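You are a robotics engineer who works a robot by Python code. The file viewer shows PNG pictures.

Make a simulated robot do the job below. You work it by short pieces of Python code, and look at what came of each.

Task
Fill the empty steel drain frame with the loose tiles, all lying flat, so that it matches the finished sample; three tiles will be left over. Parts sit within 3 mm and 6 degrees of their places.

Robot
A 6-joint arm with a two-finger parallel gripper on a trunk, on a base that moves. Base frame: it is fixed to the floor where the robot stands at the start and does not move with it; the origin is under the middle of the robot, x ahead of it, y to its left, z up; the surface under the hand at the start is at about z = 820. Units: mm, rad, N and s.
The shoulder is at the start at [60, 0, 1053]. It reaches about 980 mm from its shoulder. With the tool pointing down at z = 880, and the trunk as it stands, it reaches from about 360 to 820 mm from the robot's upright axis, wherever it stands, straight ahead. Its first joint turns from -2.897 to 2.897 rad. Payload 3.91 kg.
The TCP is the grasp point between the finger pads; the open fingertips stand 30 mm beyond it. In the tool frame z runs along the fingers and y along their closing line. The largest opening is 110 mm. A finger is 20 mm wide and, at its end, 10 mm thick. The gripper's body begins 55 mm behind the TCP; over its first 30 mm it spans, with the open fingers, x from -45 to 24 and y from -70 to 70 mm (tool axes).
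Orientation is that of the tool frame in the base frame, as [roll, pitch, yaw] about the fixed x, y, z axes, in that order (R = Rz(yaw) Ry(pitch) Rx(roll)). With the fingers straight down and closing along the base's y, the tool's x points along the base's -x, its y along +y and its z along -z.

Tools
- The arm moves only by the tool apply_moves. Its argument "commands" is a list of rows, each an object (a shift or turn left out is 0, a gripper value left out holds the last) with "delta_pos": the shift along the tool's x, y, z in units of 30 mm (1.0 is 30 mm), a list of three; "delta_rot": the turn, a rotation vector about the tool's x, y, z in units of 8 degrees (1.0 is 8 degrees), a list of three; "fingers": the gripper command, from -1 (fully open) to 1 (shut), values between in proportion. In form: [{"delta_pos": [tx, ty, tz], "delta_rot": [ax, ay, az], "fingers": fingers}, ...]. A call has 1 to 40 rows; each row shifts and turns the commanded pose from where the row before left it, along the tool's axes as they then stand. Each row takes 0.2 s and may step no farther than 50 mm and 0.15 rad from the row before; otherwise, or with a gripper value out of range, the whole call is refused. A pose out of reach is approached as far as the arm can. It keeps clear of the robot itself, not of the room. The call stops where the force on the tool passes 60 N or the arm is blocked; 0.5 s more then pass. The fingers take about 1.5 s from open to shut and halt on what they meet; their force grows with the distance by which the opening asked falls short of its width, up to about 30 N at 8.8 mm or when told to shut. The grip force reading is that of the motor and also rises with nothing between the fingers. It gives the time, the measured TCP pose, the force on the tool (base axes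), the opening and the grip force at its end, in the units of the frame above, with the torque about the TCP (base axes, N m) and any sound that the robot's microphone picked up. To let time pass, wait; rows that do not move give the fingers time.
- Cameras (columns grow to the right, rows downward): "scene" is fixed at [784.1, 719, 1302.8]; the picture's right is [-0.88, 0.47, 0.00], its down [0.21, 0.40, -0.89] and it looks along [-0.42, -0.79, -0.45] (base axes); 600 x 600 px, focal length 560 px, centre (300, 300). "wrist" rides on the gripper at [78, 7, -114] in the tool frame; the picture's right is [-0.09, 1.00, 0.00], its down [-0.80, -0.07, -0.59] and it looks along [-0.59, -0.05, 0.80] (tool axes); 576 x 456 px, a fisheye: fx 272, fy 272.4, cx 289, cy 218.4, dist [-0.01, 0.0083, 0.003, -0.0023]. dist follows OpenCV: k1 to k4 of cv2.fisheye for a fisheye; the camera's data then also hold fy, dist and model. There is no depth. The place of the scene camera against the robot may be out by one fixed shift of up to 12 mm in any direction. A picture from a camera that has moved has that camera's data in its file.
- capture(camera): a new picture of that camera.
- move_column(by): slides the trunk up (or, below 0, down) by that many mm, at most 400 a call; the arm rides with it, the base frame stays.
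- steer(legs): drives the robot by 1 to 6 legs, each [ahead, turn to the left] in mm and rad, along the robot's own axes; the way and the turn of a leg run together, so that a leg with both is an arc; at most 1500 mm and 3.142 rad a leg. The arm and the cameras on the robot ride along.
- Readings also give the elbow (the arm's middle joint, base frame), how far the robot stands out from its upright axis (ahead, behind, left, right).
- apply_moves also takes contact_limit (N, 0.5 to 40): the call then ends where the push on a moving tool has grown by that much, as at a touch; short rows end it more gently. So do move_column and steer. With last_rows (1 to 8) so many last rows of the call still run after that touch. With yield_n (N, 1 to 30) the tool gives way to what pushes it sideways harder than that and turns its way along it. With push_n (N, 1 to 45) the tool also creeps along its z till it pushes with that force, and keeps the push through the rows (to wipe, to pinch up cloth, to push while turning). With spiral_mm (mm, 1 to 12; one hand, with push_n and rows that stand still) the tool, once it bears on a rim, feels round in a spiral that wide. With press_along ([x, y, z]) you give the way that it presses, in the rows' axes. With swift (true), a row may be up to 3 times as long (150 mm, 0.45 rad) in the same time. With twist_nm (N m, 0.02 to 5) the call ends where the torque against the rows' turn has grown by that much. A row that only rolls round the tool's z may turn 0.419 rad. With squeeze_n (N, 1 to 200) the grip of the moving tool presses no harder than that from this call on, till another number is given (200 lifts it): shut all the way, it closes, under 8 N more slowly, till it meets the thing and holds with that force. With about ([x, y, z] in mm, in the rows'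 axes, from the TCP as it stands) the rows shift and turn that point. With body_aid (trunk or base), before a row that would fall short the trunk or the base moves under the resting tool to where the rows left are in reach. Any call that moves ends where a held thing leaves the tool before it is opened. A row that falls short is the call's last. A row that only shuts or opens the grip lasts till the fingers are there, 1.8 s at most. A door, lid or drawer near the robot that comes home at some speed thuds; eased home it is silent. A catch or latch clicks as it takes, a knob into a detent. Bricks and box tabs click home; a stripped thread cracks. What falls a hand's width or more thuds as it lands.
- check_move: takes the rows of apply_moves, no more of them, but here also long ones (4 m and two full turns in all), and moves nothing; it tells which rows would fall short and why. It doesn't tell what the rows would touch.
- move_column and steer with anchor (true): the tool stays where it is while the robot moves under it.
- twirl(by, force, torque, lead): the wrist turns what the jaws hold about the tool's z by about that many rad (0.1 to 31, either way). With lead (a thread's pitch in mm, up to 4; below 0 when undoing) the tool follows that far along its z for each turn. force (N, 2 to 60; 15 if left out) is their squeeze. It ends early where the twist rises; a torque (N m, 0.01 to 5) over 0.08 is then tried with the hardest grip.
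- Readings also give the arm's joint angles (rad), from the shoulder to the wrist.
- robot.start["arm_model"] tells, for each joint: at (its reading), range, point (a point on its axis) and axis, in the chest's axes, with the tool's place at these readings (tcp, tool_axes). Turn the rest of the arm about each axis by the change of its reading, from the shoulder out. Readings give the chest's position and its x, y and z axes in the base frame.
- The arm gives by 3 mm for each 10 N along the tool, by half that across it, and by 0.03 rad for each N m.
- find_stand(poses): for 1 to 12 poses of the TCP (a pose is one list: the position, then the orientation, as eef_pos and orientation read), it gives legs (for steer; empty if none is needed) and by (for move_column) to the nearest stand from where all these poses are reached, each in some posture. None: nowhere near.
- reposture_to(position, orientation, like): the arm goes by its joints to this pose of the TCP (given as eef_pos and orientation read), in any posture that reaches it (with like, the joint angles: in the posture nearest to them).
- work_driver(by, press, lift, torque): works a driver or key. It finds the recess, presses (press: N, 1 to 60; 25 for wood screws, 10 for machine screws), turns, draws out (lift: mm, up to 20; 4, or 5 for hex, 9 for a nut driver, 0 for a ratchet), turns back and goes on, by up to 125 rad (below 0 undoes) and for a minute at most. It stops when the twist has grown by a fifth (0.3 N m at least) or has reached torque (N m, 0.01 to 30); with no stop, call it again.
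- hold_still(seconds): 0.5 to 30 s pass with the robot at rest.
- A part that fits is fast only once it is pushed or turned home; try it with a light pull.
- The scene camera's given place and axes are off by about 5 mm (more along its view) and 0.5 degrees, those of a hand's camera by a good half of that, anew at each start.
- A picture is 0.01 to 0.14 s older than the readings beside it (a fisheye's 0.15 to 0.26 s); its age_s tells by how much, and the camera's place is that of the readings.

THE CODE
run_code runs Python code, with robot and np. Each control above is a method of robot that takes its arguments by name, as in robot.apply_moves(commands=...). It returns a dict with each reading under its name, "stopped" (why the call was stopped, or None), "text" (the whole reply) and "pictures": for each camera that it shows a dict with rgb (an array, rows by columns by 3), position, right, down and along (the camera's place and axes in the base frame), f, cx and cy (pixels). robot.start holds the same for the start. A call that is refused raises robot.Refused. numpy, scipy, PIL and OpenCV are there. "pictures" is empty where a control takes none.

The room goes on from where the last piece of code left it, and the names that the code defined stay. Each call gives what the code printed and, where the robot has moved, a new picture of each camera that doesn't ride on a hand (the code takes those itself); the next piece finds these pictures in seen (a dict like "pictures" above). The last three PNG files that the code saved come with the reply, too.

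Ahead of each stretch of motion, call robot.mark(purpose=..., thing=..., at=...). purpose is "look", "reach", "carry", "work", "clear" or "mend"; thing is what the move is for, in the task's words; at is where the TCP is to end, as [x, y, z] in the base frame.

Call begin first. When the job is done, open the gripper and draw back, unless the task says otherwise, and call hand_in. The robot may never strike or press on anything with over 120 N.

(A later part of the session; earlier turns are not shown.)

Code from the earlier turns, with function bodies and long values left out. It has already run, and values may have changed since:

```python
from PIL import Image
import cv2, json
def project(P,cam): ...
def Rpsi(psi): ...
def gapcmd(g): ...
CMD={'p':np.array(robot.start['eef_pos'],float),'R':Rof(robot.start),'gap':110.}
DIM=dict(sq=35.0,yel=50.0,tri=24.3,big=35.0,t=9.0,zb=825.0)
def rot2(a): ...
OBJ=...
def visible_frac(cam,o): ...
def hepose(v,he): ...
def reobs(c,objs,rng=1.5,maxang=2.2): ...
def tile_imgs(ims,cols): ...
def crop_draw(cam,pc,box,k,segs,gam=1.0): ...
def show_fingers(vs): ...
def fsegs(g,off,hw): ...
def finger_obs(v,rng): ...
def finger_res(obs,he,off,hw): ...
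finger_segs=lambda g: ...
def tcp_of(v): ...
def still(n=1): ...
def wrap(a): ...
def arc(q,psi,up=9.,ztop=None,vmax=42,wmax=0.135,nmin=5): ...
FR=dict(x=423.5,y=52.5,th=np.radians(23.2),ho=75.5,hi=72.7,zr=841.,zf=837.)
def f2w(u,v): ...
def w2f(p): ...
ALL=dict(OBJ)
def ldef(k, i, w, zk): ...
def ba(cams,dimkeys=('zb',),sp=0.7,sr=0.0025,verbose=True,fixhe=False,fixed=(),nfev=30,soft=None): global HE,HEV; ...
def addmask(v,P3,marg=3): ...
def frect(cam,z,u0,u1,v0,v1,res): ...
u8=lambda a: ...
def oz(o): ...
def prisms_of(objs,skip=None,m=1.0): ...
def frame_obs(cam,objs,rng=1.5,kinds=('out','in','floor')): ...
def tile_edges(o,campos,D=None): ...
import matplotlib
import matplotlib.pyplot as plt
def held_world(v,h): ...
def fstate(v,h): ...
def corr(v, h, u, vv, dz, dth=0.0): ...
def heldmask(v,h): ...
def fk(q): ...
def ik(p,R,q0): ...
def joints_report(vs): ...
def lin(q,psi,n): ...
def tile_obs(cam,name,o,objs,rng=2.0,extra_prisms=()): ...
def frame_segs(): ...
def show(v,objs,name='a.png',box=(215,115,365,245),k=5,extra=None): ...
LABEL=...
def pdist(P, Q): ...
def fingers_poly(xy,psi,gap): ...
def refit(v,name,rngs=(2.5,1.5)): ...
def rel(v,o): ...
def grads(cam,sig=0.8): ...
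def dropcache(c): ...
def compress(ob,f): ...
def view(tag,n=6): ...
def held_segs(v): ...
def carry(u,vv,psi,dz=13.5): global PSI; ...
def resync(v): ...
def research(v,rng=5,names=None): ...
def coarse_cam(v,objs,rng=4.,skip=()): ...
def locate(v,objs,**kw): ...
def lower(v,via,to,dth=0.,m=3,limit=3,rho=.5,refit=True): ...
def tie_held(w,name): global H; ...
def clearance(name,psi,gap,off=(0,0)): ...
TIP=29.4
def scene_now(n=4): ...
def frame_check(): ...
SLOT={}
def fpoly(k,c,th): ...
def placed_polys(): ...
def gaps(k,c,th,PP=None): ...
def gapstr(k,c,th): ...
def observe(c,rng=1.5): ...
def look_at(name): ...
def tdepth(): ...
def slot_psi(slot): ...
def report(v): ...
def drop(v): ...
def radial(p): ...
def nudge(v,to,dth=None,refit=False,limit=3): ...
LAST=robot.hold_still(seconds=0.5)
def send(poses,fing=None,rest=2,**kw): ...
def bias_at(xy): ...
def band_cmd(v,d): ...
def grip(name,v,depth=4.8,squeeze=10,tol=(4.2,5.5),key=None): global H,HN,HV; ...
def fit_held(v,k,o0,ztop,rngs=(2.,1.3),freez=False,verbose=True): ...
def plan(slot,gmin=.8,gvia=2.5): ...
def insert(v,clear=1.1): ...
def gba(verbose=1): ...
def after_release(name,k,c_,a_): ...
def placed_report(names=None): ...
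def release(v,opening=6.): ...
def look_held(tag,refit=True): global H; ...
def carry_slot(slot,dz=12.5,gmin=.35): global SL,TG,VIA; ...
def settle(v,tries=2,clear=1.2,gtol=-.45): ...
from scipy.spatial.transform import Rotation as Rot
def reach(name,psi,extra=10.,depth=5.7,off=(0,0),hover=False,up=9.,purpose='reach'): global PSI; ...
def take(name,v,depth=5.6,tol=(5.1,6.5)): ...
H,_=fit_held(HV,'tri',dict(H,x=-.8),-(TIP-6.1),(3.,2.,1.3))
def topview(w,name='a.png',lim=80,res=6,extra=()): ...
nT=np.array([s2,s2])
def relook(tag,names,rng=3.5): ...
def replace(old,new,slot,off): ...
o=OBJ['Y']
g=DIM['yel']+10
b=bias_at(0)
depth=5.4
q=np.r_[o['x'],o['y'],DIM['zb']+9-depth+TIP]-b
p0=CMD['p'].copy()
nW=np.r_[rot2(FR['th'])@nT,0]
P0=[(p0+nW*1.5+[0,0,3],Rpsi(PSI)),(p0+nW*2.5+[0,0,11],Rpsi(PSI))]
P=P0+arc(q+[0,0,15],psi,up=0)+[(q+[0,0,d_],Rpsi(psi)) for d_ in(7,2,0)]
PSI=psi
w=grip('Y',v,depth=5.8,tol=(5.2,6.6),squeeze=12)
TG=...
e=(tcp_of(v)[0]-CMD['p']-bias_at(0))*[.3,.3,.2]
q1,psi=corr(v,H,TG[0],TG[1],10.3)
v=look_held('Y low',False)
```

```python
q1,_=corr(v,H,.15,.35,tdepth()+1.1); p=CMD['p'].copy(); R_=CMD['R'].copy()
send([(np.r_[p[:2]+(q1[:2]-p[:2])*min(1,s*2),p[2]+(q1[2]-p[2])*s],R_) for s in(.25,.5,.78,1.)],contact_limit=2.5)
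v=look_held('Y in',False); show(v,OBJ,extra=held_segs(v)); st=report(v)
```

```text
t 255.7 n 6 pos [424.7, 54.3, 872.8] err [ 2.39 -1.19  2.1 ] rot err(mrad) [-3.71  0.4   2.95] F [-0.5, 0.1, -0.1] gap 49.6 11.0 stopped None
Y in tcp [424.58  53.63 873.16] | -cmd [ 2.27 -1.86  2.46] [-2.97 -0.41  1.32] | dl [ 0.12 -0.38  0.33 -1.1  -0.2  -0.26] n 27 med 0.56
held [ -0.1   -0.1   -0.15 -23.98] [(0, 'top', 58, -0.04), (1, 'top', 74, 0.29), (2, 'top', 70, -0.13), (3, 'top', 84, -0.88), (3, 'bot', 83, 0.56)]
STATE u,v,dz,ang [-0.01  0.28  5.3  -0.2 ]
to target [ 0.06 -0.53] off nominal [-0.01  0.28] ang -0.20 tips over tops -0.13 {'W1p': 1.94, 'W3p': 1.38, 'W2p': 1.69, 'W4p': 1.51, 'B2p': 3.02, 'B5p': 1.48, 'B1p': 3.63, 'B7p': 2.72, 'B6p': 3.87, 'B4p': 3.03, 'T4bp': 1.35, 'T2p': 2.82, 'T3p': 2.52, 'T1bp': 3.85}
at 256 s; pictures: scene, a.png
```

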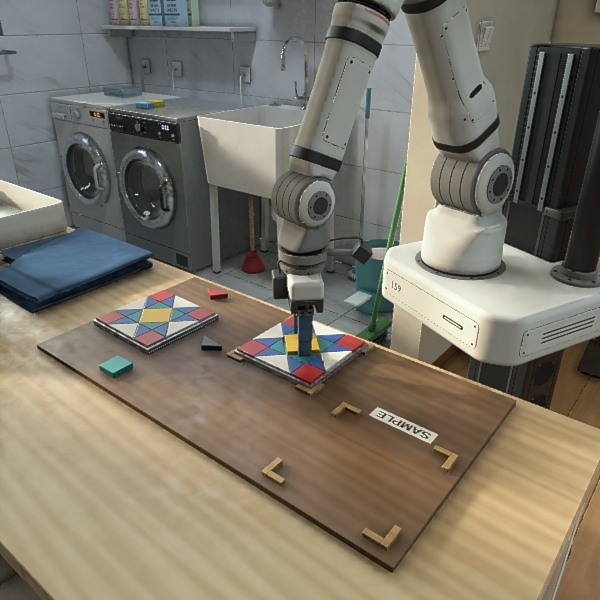

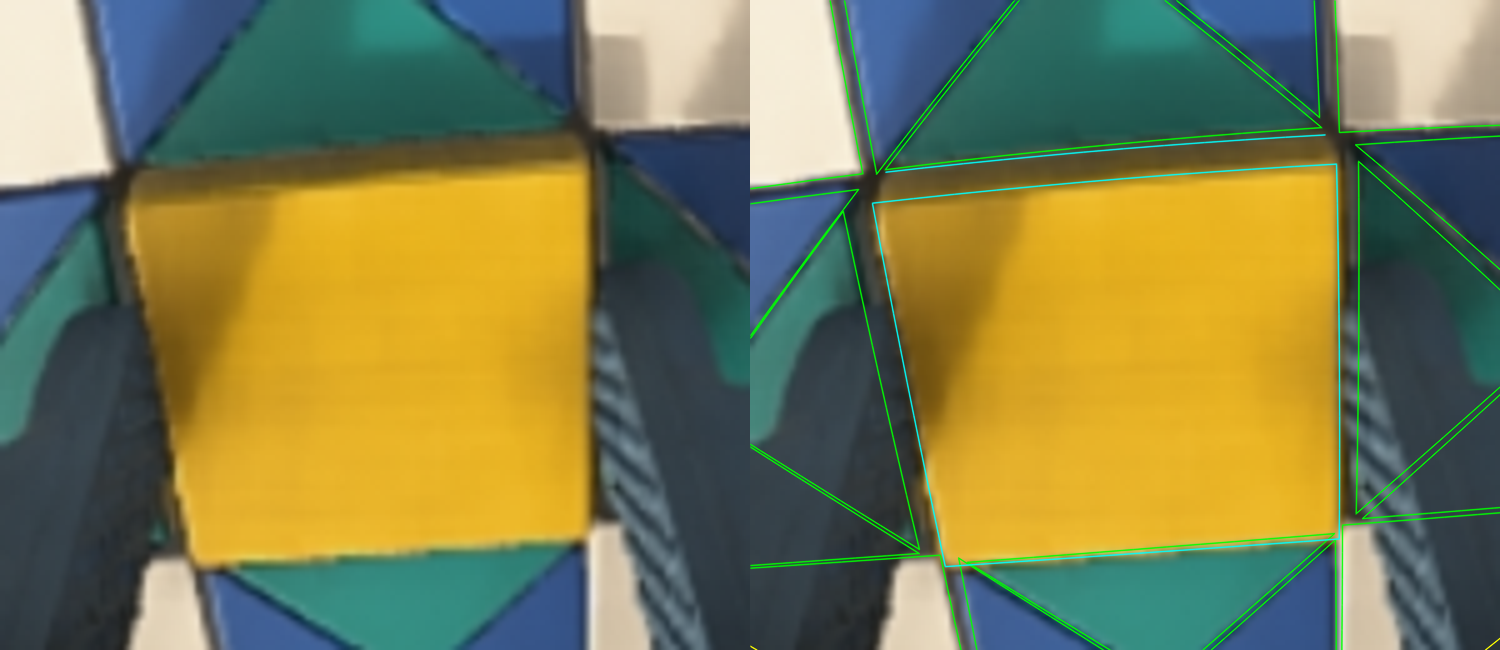

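```python
c_,a_=held_world(v,H); robot.mark(purpose='clear',thing=LABEL['Y'],at=(CMD['p']+[0,0,1]).round().tolist())
P=lin(CMD['p']+[0,0,1.2],PSI,1); send(P+[P[-1]]*2,[None,None,gapcmd(DIM['yel']+5)],rest=0)
SLOT['Y']['tile']='Yp'; w=after_release('Y','yel',c_,a_); placed_report(); show(w,OBJ); topview(w,'c.png',80,6)
```

```text
t 256.6 n 3 pos [424.8, 54.3, 872.7] err [ 2.49 -1.19  0.8 ] rot err(mrad) [-1.48  0.58  6.09] F [0.5, -0.1, 0.8] gap 54.7 0.1 stopped None
[(0, 'top', 67, 0.15), (1, 'top', 72, 0.07), (2, 'top', 68, 0.17), (3, 'top', 85, 0.27)]
R1p [ 54.6 -54.6] -0.0 | R2p [54.4 54.5] 0.1 | R3p [-54.5  54.4] 0.1 | R4p [-53.9 -53.1] -0.1 | W1p [  0.2 -54.8] -0.2 | W3p [-0.2 54.6] -0.0 | W2p [54.5 -0.4] 0.2 | W4p [-54.7   0.2] 0.3 | B2p [0.7 0.1] -0.6 | B5p [ 0.4 -0.4] 0.3 | B3p [ 1.7 -1. ] 0.6 | B1p [-1.6  0.3] 0.3 | B7p [ 0.1 -0.1] 0.3 | B6p [1.6 0.5] 0.3 | B4p [0.4 1.1] 1.0 | T4bp [-0.4  0.7] 0.5 | T2p [ 2.1 -0.7] 0.7 | T3p [2.1 0.5] -0.5 | T1bp [-1.  -3.4] 0.7 | B8bp [-0.5 -2.4] -0.0 | Yp [ 0.4 -0.2] 0.4
at 257 s; pictures: scene, a.png, c.png
```

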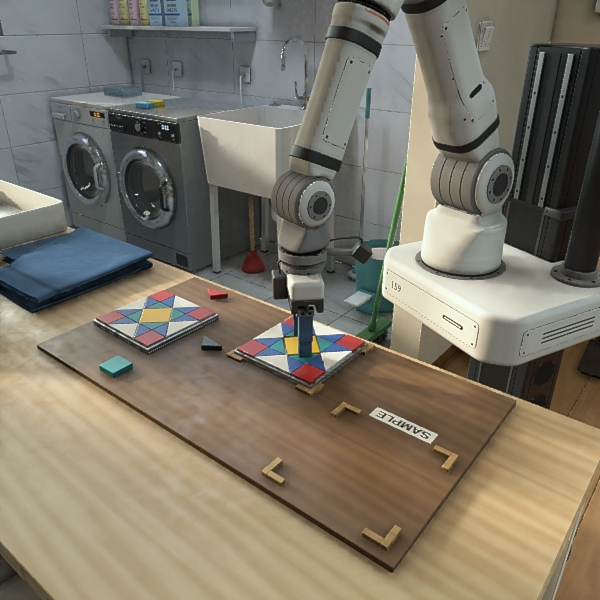

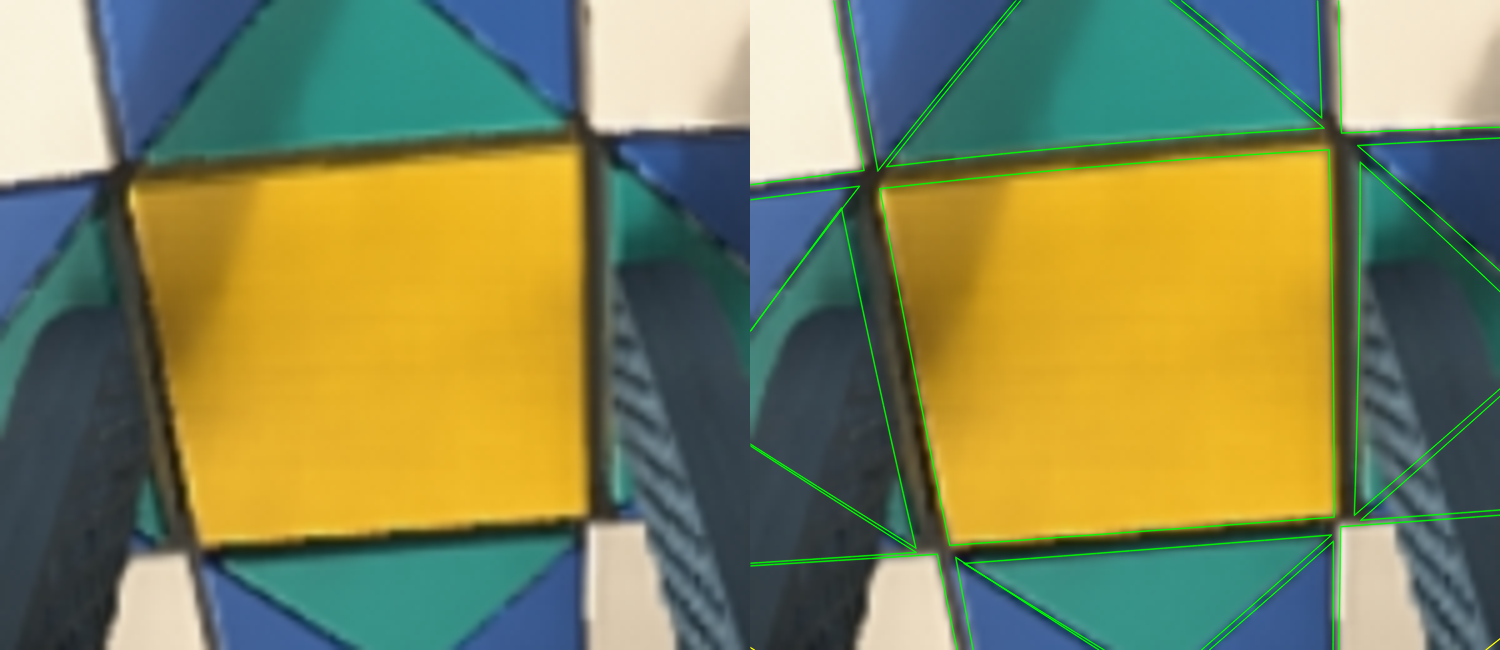

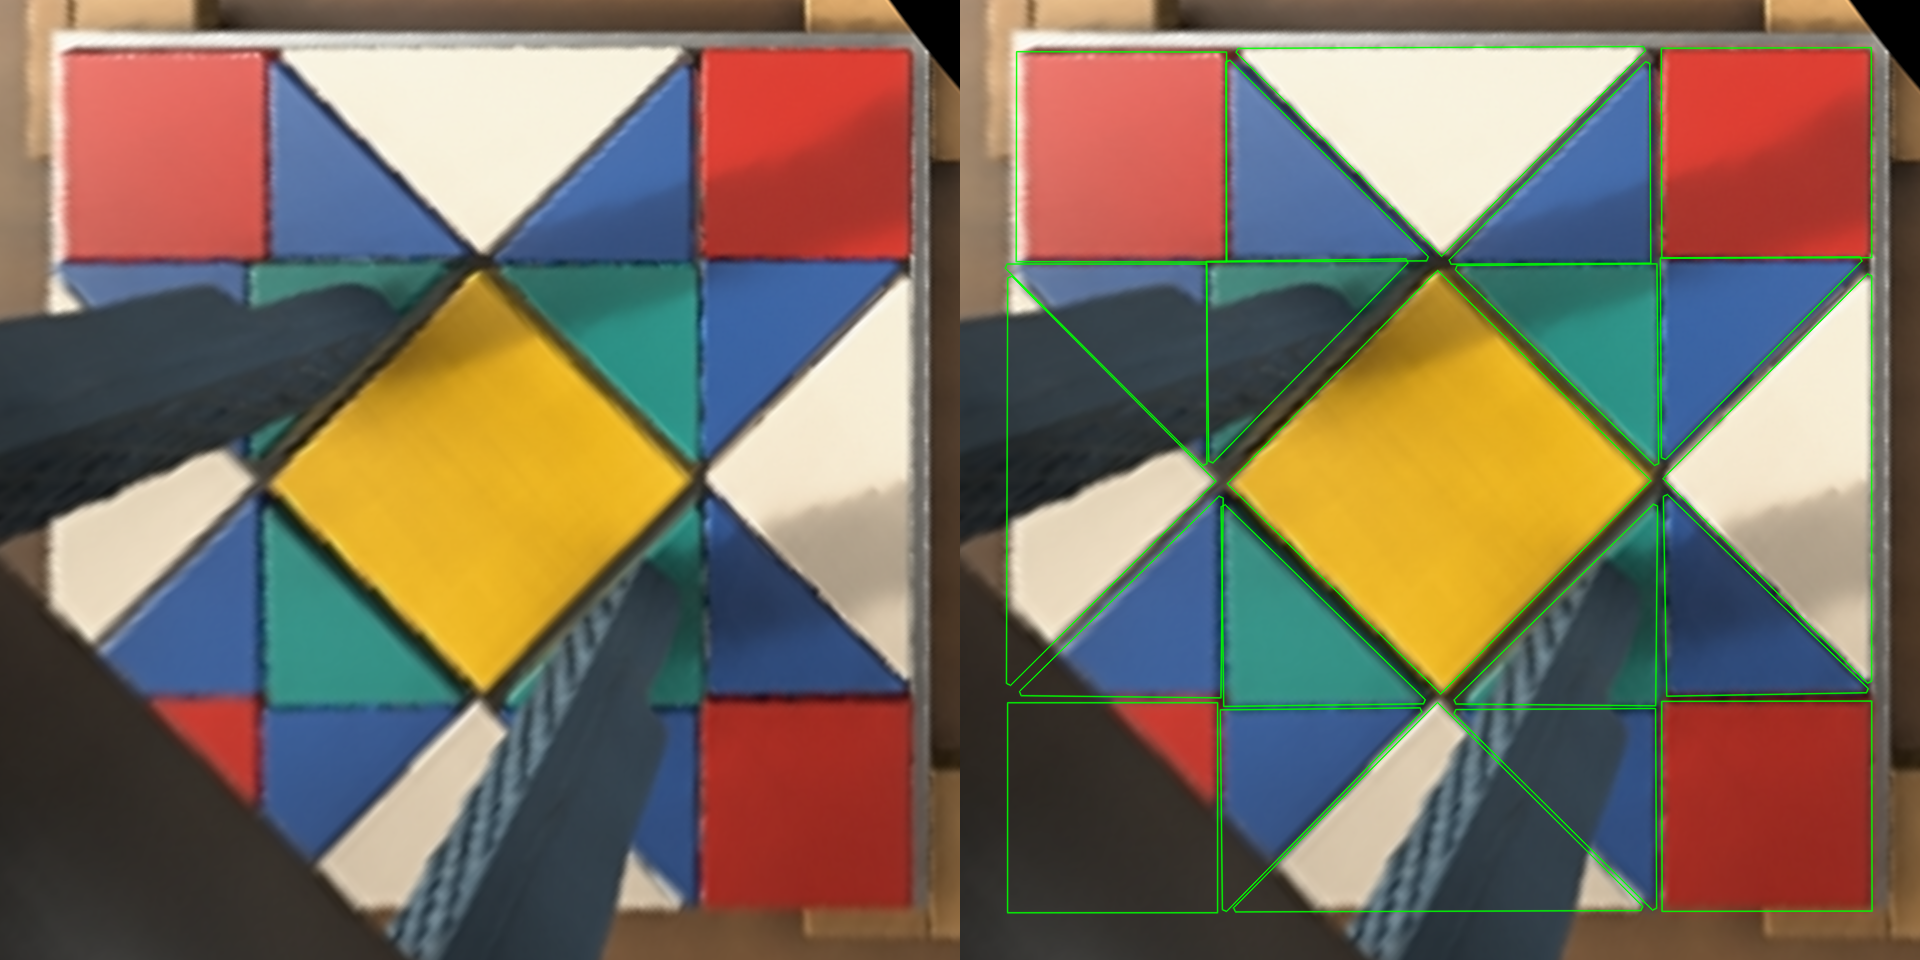

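```python
psi=float(FR['th']); uW=np.r_[rot2(psi)@[1,0],0]; vW=np.r_[rot2(psi)@[0,1],0]; TILT=np.radians(1.2); Rt=Rot.from_rotvec(uW*TILT).as_matrix()@Rpsi(psi)
tipc=np.array([-22.5,-36.3]); b=bias_at(0); q=np.r_[f2w(*tipc),DIM['zf']+9+TIP+2.5]-vW*TIP*np.sin(TILT)-b; print(b,q)
robot.mark(purpose='mend',thing=LABEL['B'],at=[round(x_) for x_ in q+b])
P=arc(q,psi,up=4.,ztop=CMD['p'][2]+8); n=len(P)
P=[(p_,Rot.from_rotvec(uW*TILT*i/(n-1)).as_matrix()@R_) for i,(p_,R_) in enumerate(P)]
send(P,[None,None]+[gapcmd(1.)]*(n-2)); PSI=psi
def tipstate(w):
    p_,R_=tcp_of(w); t_=p_+R_[:,2]*TIP; print('tip u,v',w2f(t_[:2]),'over tops %.2f'%(t_[2]-DIM['zf']-9),'tilt',Rot.from_matrix(R_@Rpsi(FR['th']).T).as_rotvec()@np.array([uW,vW,[0,0,1]]).T*1e3); return w2f(t_[:2]),t_[2]-DIM['zf']-9
w=view('drag0'); locate(w,OBJ); gba(0); observe(w,1.3); gba(0); show(w,OBJ); topview(w,'c.png',80,6); tipstate(w); placed_report(); W0=w; IM0=frect(w,DIM['zf']+9,-80,80,-80,80,8)
```

```text
[ 1.86 -2.18  1.84] [416.95  12.55 873.97]
t 259.5 n 12 pos [419.8, 11.0, 876.3] err [ 2.85 -1.55  2.33] rot err(mrad) [-5.3  -1.23  3.44] F [-0.1, 0.2, 1.4] gap 6.2 0.1 stopped None
drag0 tcp [419.39  11.31 875.75] | -cmd [ 2.44 -1.25  1.78] [-5.46 -3.52  2.19] | dl [ 0.66  0.55 -0.14  0.18 -2.6  -1.58] n 33 med 0.78
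tip u,v [-21.57 -35.87] over tops 2.43 tilt [15.27 -0.92  2.16]
R1p [ 54.6 -54.6] -0.0 | R2p [54.4 54.5] 0.1 | R3p [-54.5  54.4] 0.1 | R4p [-53.9 -53.1] -0.1 | W1p [  0.2 -54.8] -0.2 | W3p [-0.2 54.6] -0.0 | W2p [54.5 -0.4] 0.2 | W4p [-54.7   0.2] 0.3 | B2p [0.7 0.1] -0.6 | B5p [ 0.4 -0.4] 0.3 | B3p [ 1.7 -1. ] 0.6 | B1p [-1.6  0.3] 0.3 | B7p [ 0.1 -0.1] 0.3 | B6p [1.6 0.4] 0.3 | B4p [0.4 1.1] 1.0 | T4bp [-0.5  0.7] 0.5 | T2p [ 2.1 -0.7] 0.7 | T3p [1.8 1. ] 0.1 | T1bp [-1.  -3.3] 0.4 | B8bp [-0.5 -2.3] 0.0 | Yp [ 0.4 -0.2] 0.5
at 259 s; pictures: scene, a.png, c.png
```

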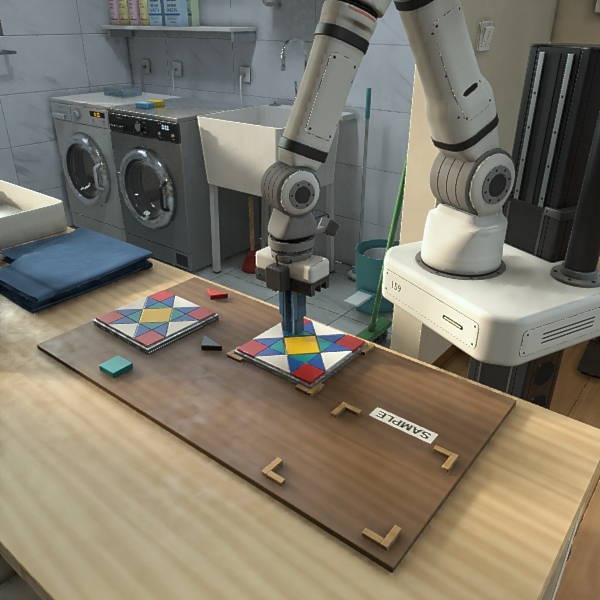

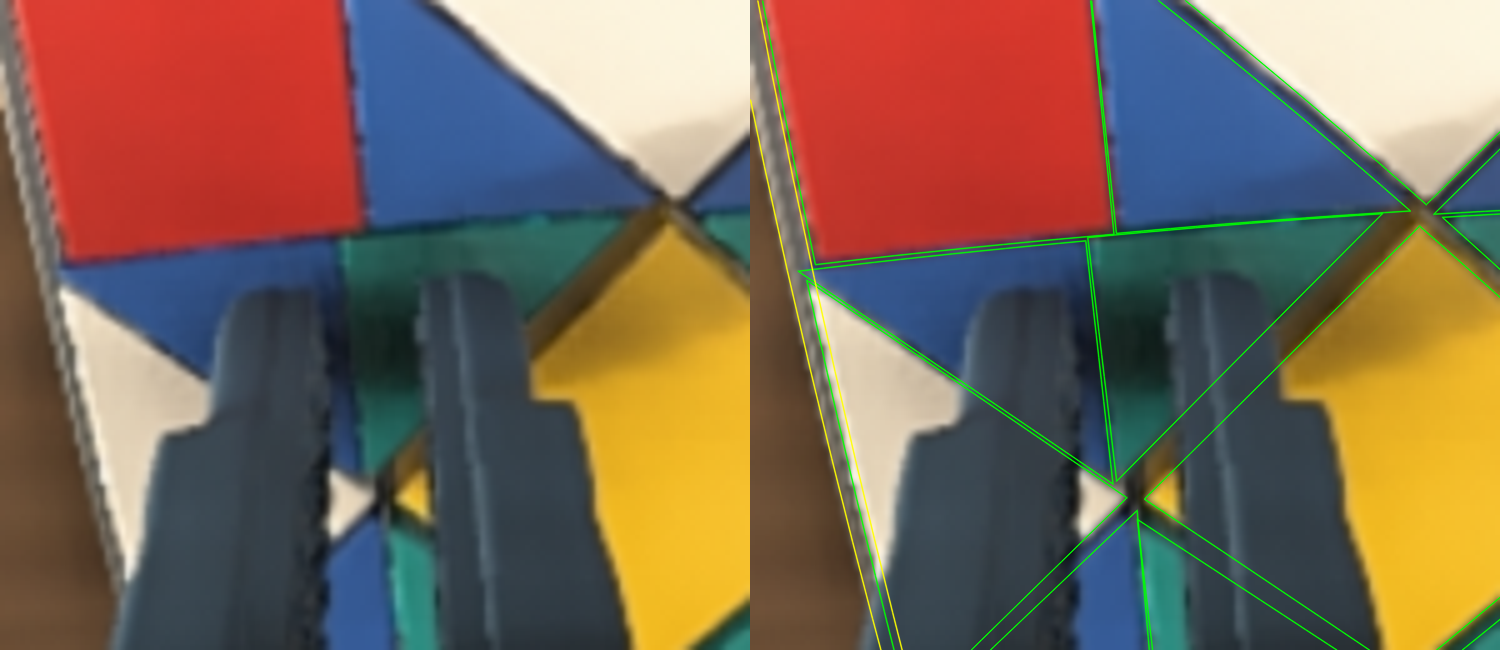

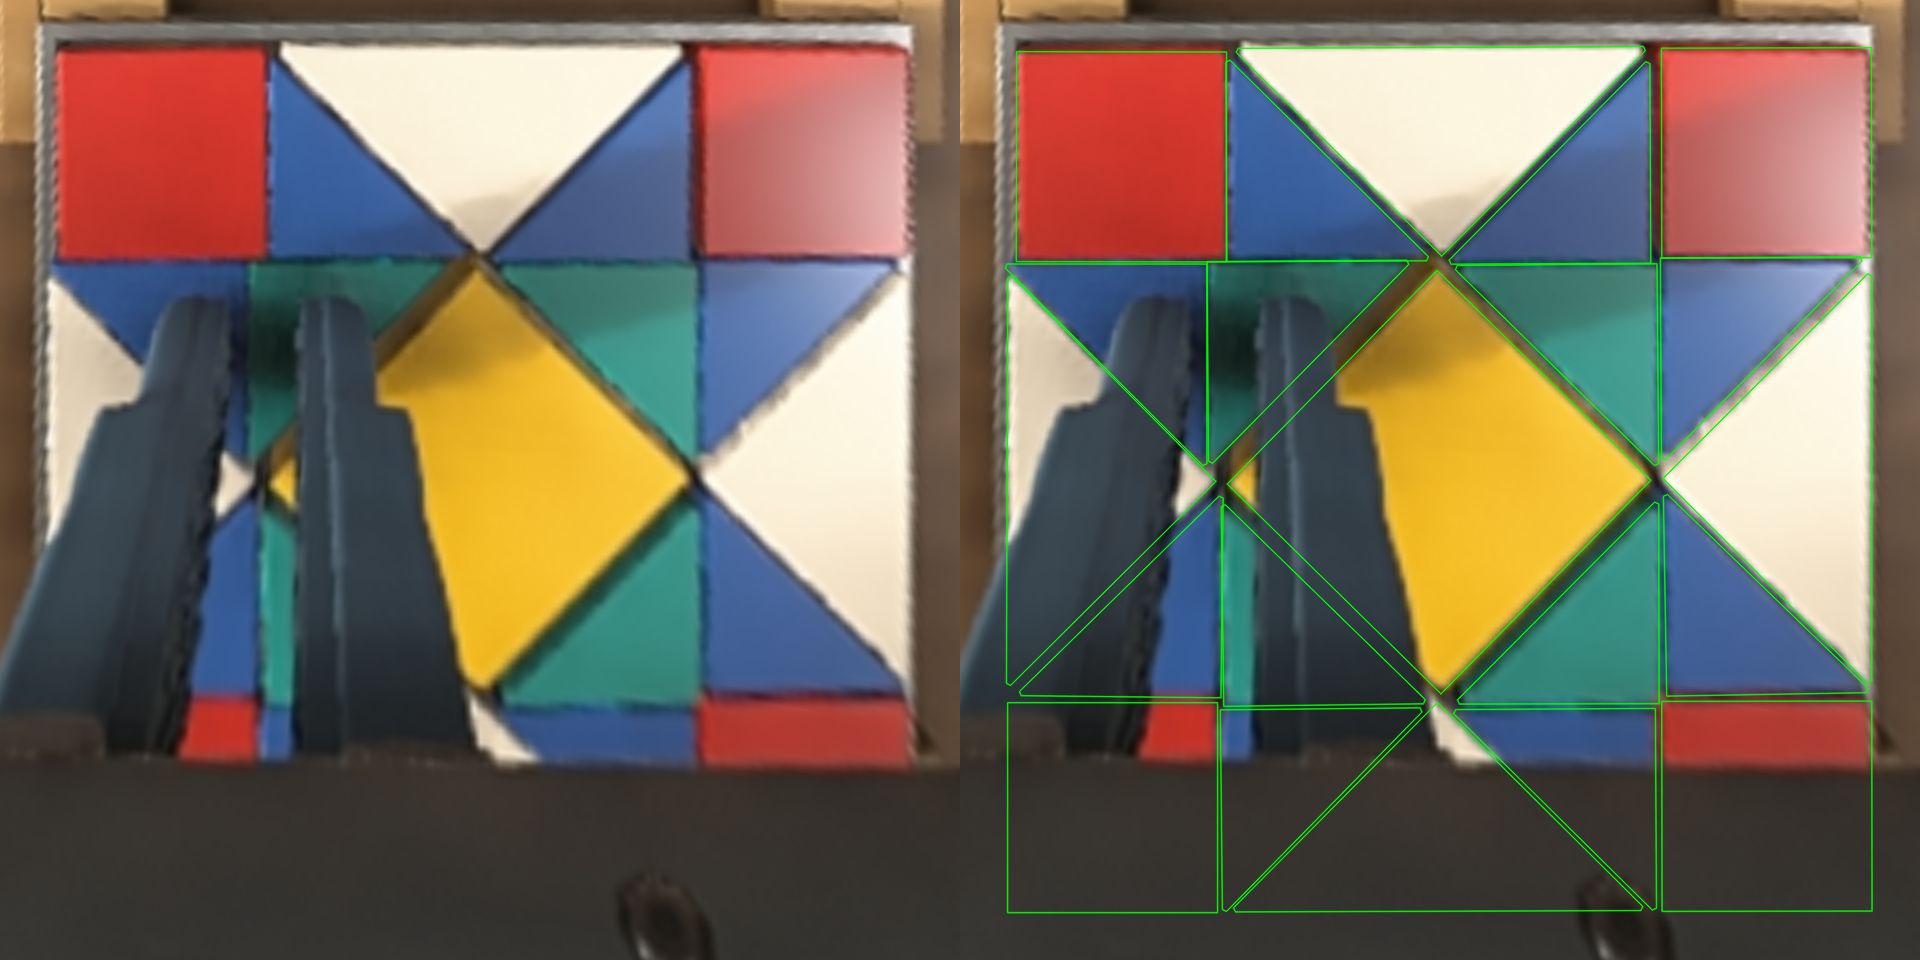

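```python
r_=robot.capture(camera='wrist'); print(r_.get('finger_gap'))
send([(CMD['p']+np.array([0,0,-2.5])*s-uW*.6*s,CMD['R'].copy()) for s in(.45,.8,1.)],rest=0,contact_limit=2.5)
print(LAST['wrist_force'],LAST['finger_gap'])
if LAST['finger_gap']<3:
    p=CMD['p'].copy(); R_=CMD['R'].copy()
    send([(p,R_)]*2+[(p+vW*2.6*s,R_) for s in(.25,.5,.75,1.)],push_n=3.); print(LAST['text'][-400:])
    w=view('drag1'); locate(w,{k:o for k,o in OBJ.items() if k not in('T1bp','B8bp')}); show(w,OBJ); topview(w,'c.png',80,6); tipstate(w)
```

```text
None
t 260.3 n 3 pos [418.3, 11.2, 874.4] err [ 1.9  -1.11  2.93] rot err(mrad) [-6.1   0.61  3.44] F [-0.2, 0.3, -0.2] gap 0.0 9.7 stopped None
[-0.2, 0.3, -0.2] 0.0
t 262.3 n 8 pos [418.0, 12.7, 874.3] err [ 2.63 -2.    2.83] rot err(mrad) [-8.05 -2.43  5.44] F [0.3, 0.2, 2.5] gap 0.0 9.4 stopped None
inger_force: 9.4
joint angles: [-0.026, 0.393, 0.0, 2.372, 0.033, 0.384, -0.419]
elbow: [247.4, 5.0, 1407.8]
joints allow a turn about the tool's z of: [3.316, -2.618]
trunk travel left (down, up): [-478.0, 132.0]
robot x, y, heading: [1.1, -1.9, -0.0]
stands out: [466.0, 260.0, 263.0, 263.0]
chest position: [-0.9, 0.2, 1052.7]
chest axes: [[1.0, 0.0, 0.0001], [0.0, 1.0, 0.0], [-0.0001, 0.0, 1.0]]
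drag1 tcp [418.32  12.75 872.93] | -cmd [ 2.96 -1.95  1.46] [-7.02 -5.35  3.27] | dl [ 0.91 -0.21 -1.46 -0.69 -1.91 -0.39] n 31 med 0.82
tip u,v [-21.94 -34.16] over tops -0.37 tilt [12.37 -2.07  3.28]
at 262 s; pictures: scene, a.png, c.png
```

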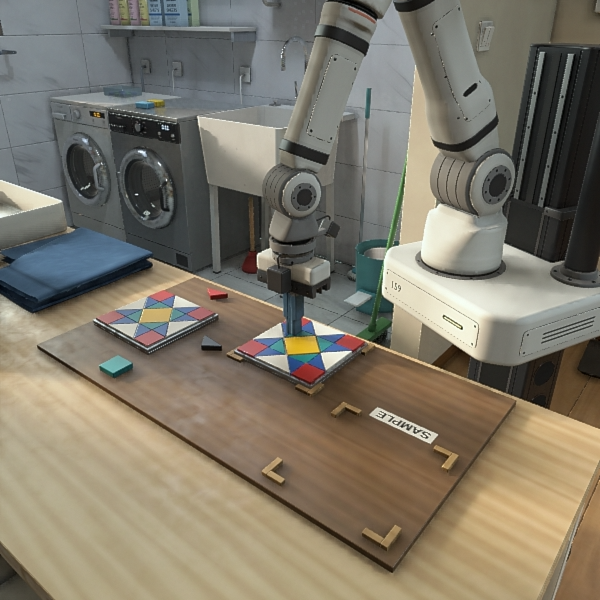

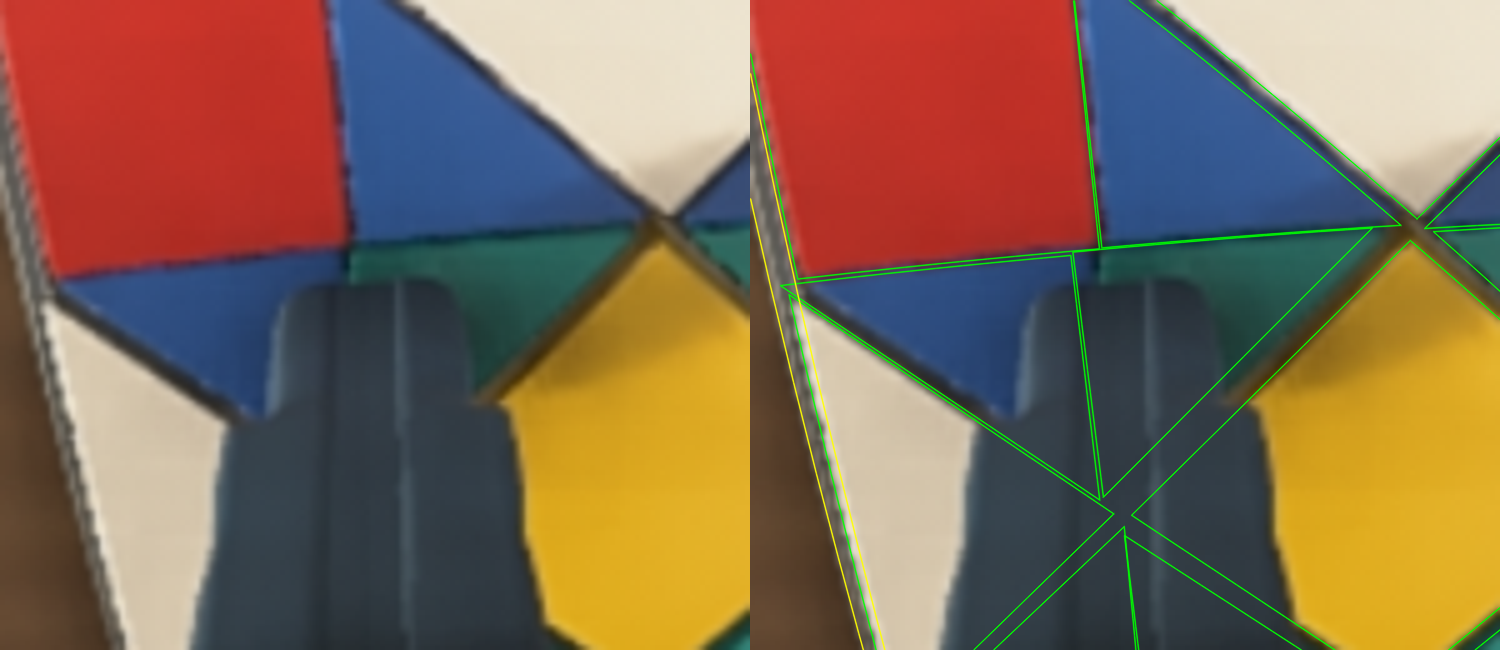

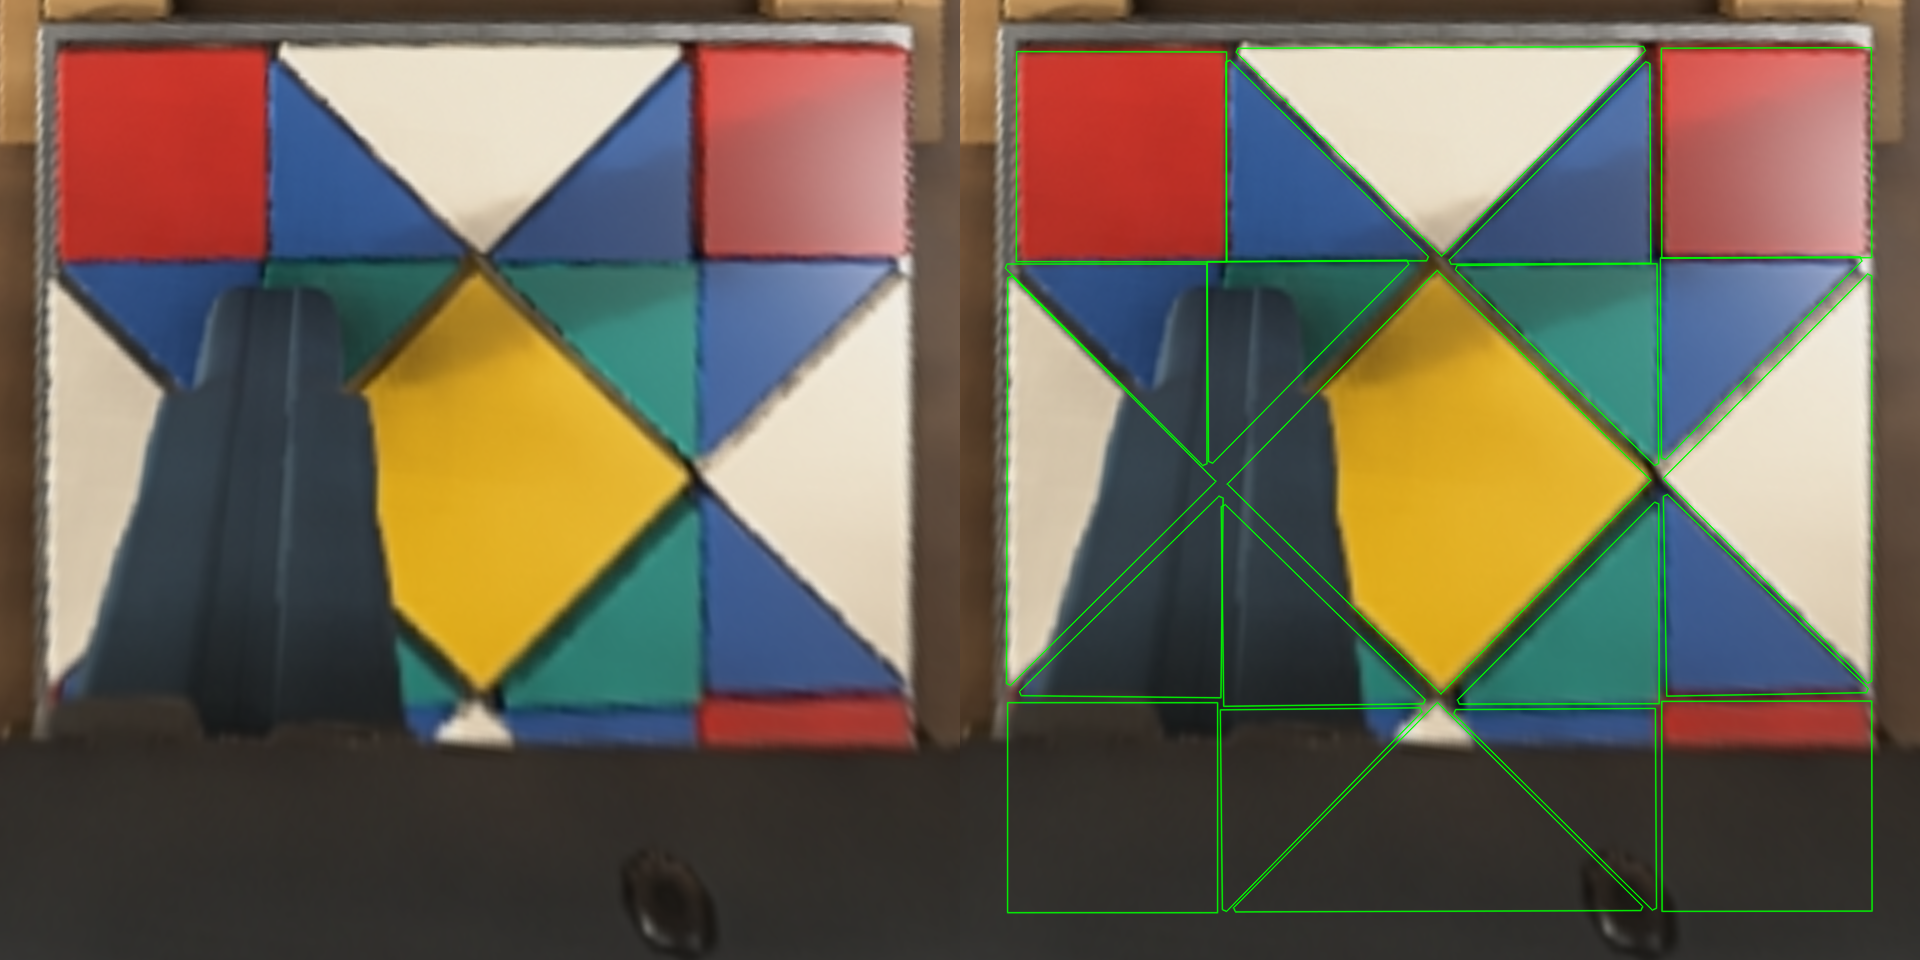

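```python
replace('T1bp','T1cp','T--',(-.9,-.35)); replace('B8bp','B8cp','A--',(-.5,.55)); w['objs']=dict(OBJ); w['obs']=[b_ for b_ in w['obs'] if b_['name'] not in('T1bp','B8bp')]; w.pop('cmd',None)
b=bias_at(0); q=np.r_[f2w(24.,0.),DIM['zf']+9+TIP+45]-b; p=CMD['p'].copy(); R_=CMD['R'].copy()
robot.mark(purpose='clear',thing='drain frame',at=[round(x_) for x_ in q+b])
P=[(p+[0,0,3.5],R_),(p+[0,0,11],R_)]+[(np.r_[p[:2]+(q[:2]-p[:2])*s,p[2]+(q[2]-p[2])*t_],Rot.from_rotvec(-uW*TILT*s).as_matrix()@R_) for s,t_ in((.12,.45),(.35,.65),(.62,.82),(.87,.94),(1.,1.))]
send(P,[None,None]+[-1.]*5)
print(LAST['finger_gap'])
```

```text
t 264.4 n 9 pos [447.9, 62.5, 917.9] err [ 3.06 -2.39  1.42] rot err(mrad) [-5.12 -2.24  3.43] F [-0.3, 0.9, 0.1] gap 110.1 0.1 stopped None
110.1
at 264 s; pictures: scene
```

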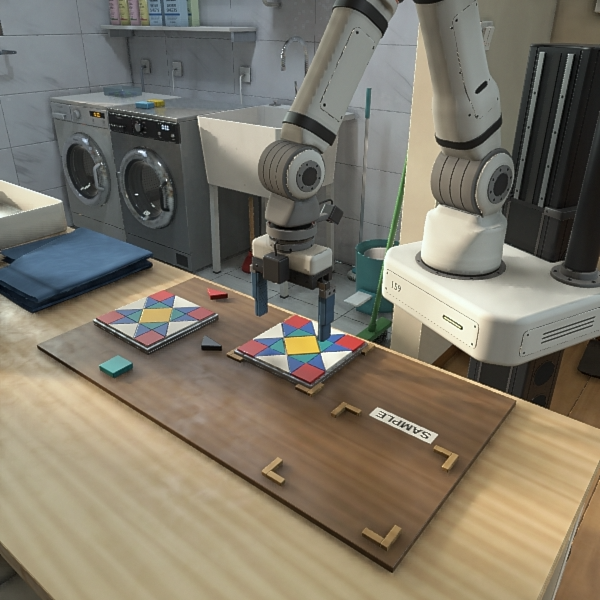

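```python
r_=robot.capture(camera='wrist'); print(r_.keys(), r_['text'][:300])
w=view('check',10); print(w['gap']); locate(w,OBJ); gba(0); observe(w,1.3); gba(0); placed_report(); topview(w,'c.png',80,6)
Image.fromarray(w['rgb']).resize((1152,912),Image.BICUBIC).save('a.png'); WF=w
```

```text
dict_keys(['stopped', 'text', 'taken', 'pictures']) taken
110.1
check tcp [447.81  63.04 917.04] | -cmd [ 2.96 -1.85  0.56] [-6.47 -4.68  0.7 ] | dl [ 0.06  1.18 -0.55 -2.02 -3.36 -1.52] n 45 med 0.77
R1p [ 54.6 -54.6] -0.0 | R2p [54.4 54.5] 0.1 | R3p [-54.5  54.4] 0.1 | R4p [-53.9 -53.1] -0.1 | W1p [  0.2 -54.8] -0.2 | W3p [-0.2 54.6] -0.0 | W2p [54.5 -0.4] 0.2 | W4p [-54.7   0.2] 0.3 | B2p [0.7 0.1] -0.6 | B5p [ 0.4 -0.4] 0.3 | B3p [ 1.7 -1. ] 0.6 | B1p [-1.6  0.3] 0.3 | B7p [ 0.1 -0.1] 0.3 | B6p [ 1.6 -0.5] 0.5 | B4p [0.4 1.1] 1.0 | T4bp [-0.5  0.7] 0.5 | T2p [ 2.1 -0.7] 0.9 | T3p [1.8 1.1] 0.2 | Yp [ 0.4 -0.1] 0.6 | T1cp [-1.1 -0.5] 0.0 | B8cp [-0.4  0.4] 0.1
at 264 s; pictures: c.png, a.png
```

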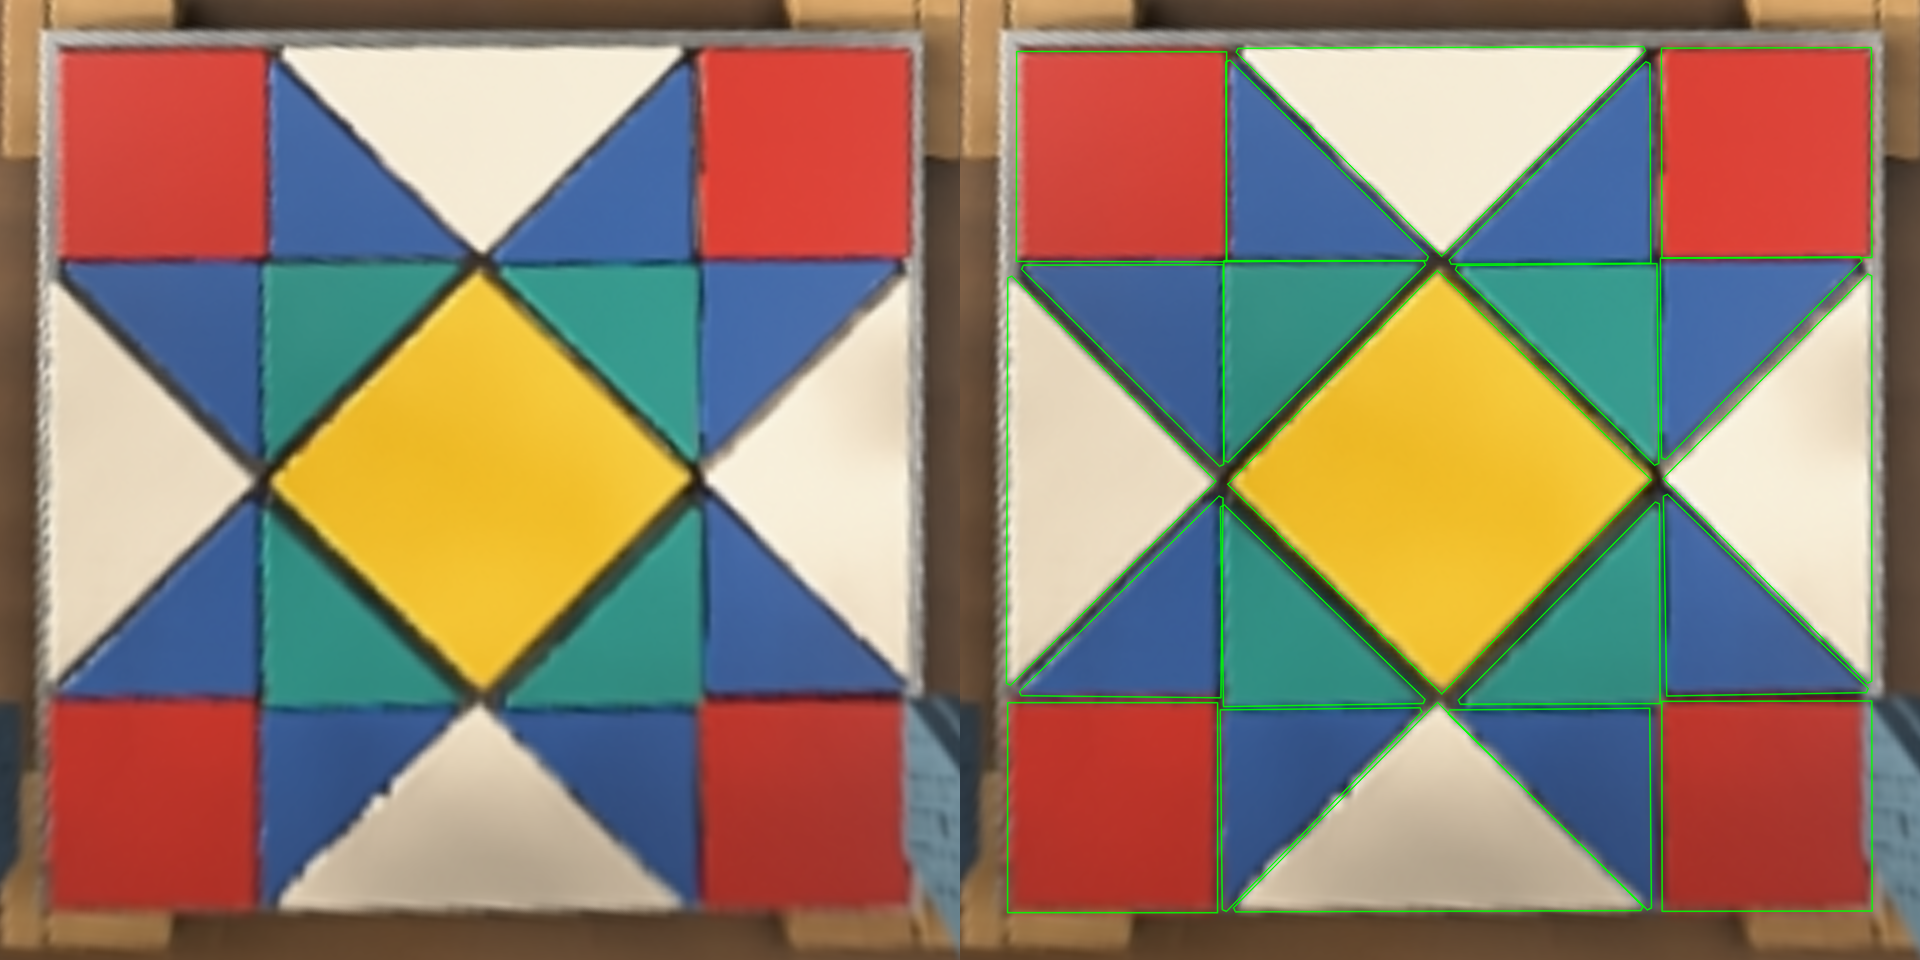

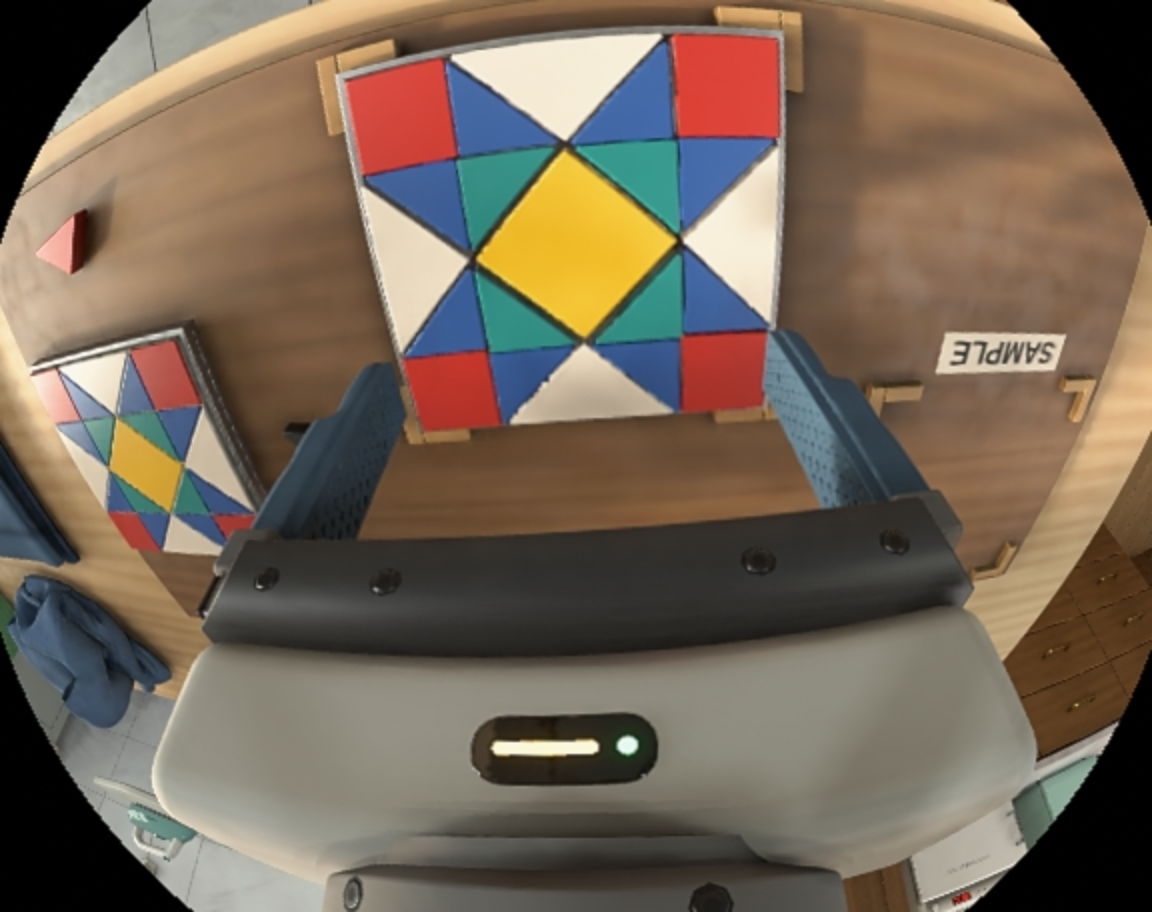

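```python
import matplotlib; matplotlib.use('Agg'); import matplotlib.pyplot as plt
def prof(w,A,B,n,half=5):
    A=np.array(A,float);B=np.array(B,float);n=np.array(n,float);n/=np.linalg.norm(n); s=np.linspace(0,1,40)[:,None,None]; t=np.arange(-half,half+.01,.1)
    UV=A+(B-A)*s+n*t[None,:,None]; XY=UV@rot2(FR['th']).T+[FR['x'],FR['y']]
    uv=project(np.concatenate([XY,np.full(XY.shape[:2]+(1,),DIM['zf']+9)],-1),w).astype(np.float32)
    return t,cv2.remap(w['rgbf'],uv[...,0],uv[...,1],cv2.INTER_CUBIC).mean(0)
J={'T3|B6 (+u)':((36,10),(36,32),(1,0)),'T2|B3 (+u)':((36,-10),(36,-32),(1,0)),'B4|R2 (+u)':((36,40),(36,62),(1,0)),'B2|R1 (+u)':((36,-40),(36,-62),(1,0)),
'T3|B4 (+v)':((10,36),(32,36),(0,1)),'T2|B2 (-v)':((10,-36),(32,-36),(0,-1)),'B6|R2 (+v)':((42,36),(62,36),(0,1)),'B3|R1 (-v)':((42,-36),(62,-36),(0,-1)),
'Y|T3':((8,28),(28,8),(1,1)),'Y|T2':((8,-28),(28,-8),(1,-1)),'Y|T1':((-8,-28),(-28,-8),(-1,-1)),'Y|T4':((-8,28),(-28,8),(-1,1)),
'R2 far edge':((72,42),(72,62),(1,0)),'R1 far edge':((72,-42),(72,-62),(1,0)),'W4 near edge':((-72,-20),(-72,20),(-1,0)),'R3 near edge':((-72,42),(-72,62),(-1,0))}
fig,ax=plt.subplots(4,4,figsize=(16,12))
for a_,(nm,(A_,B_,n_)) in zip(ax.ravel(),J.items()):
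    t_,pr=prof(WF,A_,B_,n_)
    for i_,cn in enumerate('rgb'): a_.plot(t_,pr[:,i_],cn)
    a_.set_title(nm); a_.set_xticks(range(-5,6)); a_.grid()
plt.tight_layout(); plt.savefig('a.png',dpi=90)
```

```text
Traceback (most recent call last):
  File "code123", line 1, in <module>
    import matplotlib; matplotlib.use('Agg'); import matplotlib.pyplot as plt
    ^^^^^^^^^^^^^^^^^
ModuleNotFoundError: No module named 'matplotlib'
at 264 s; pictures: none, as the robot has not moved
```

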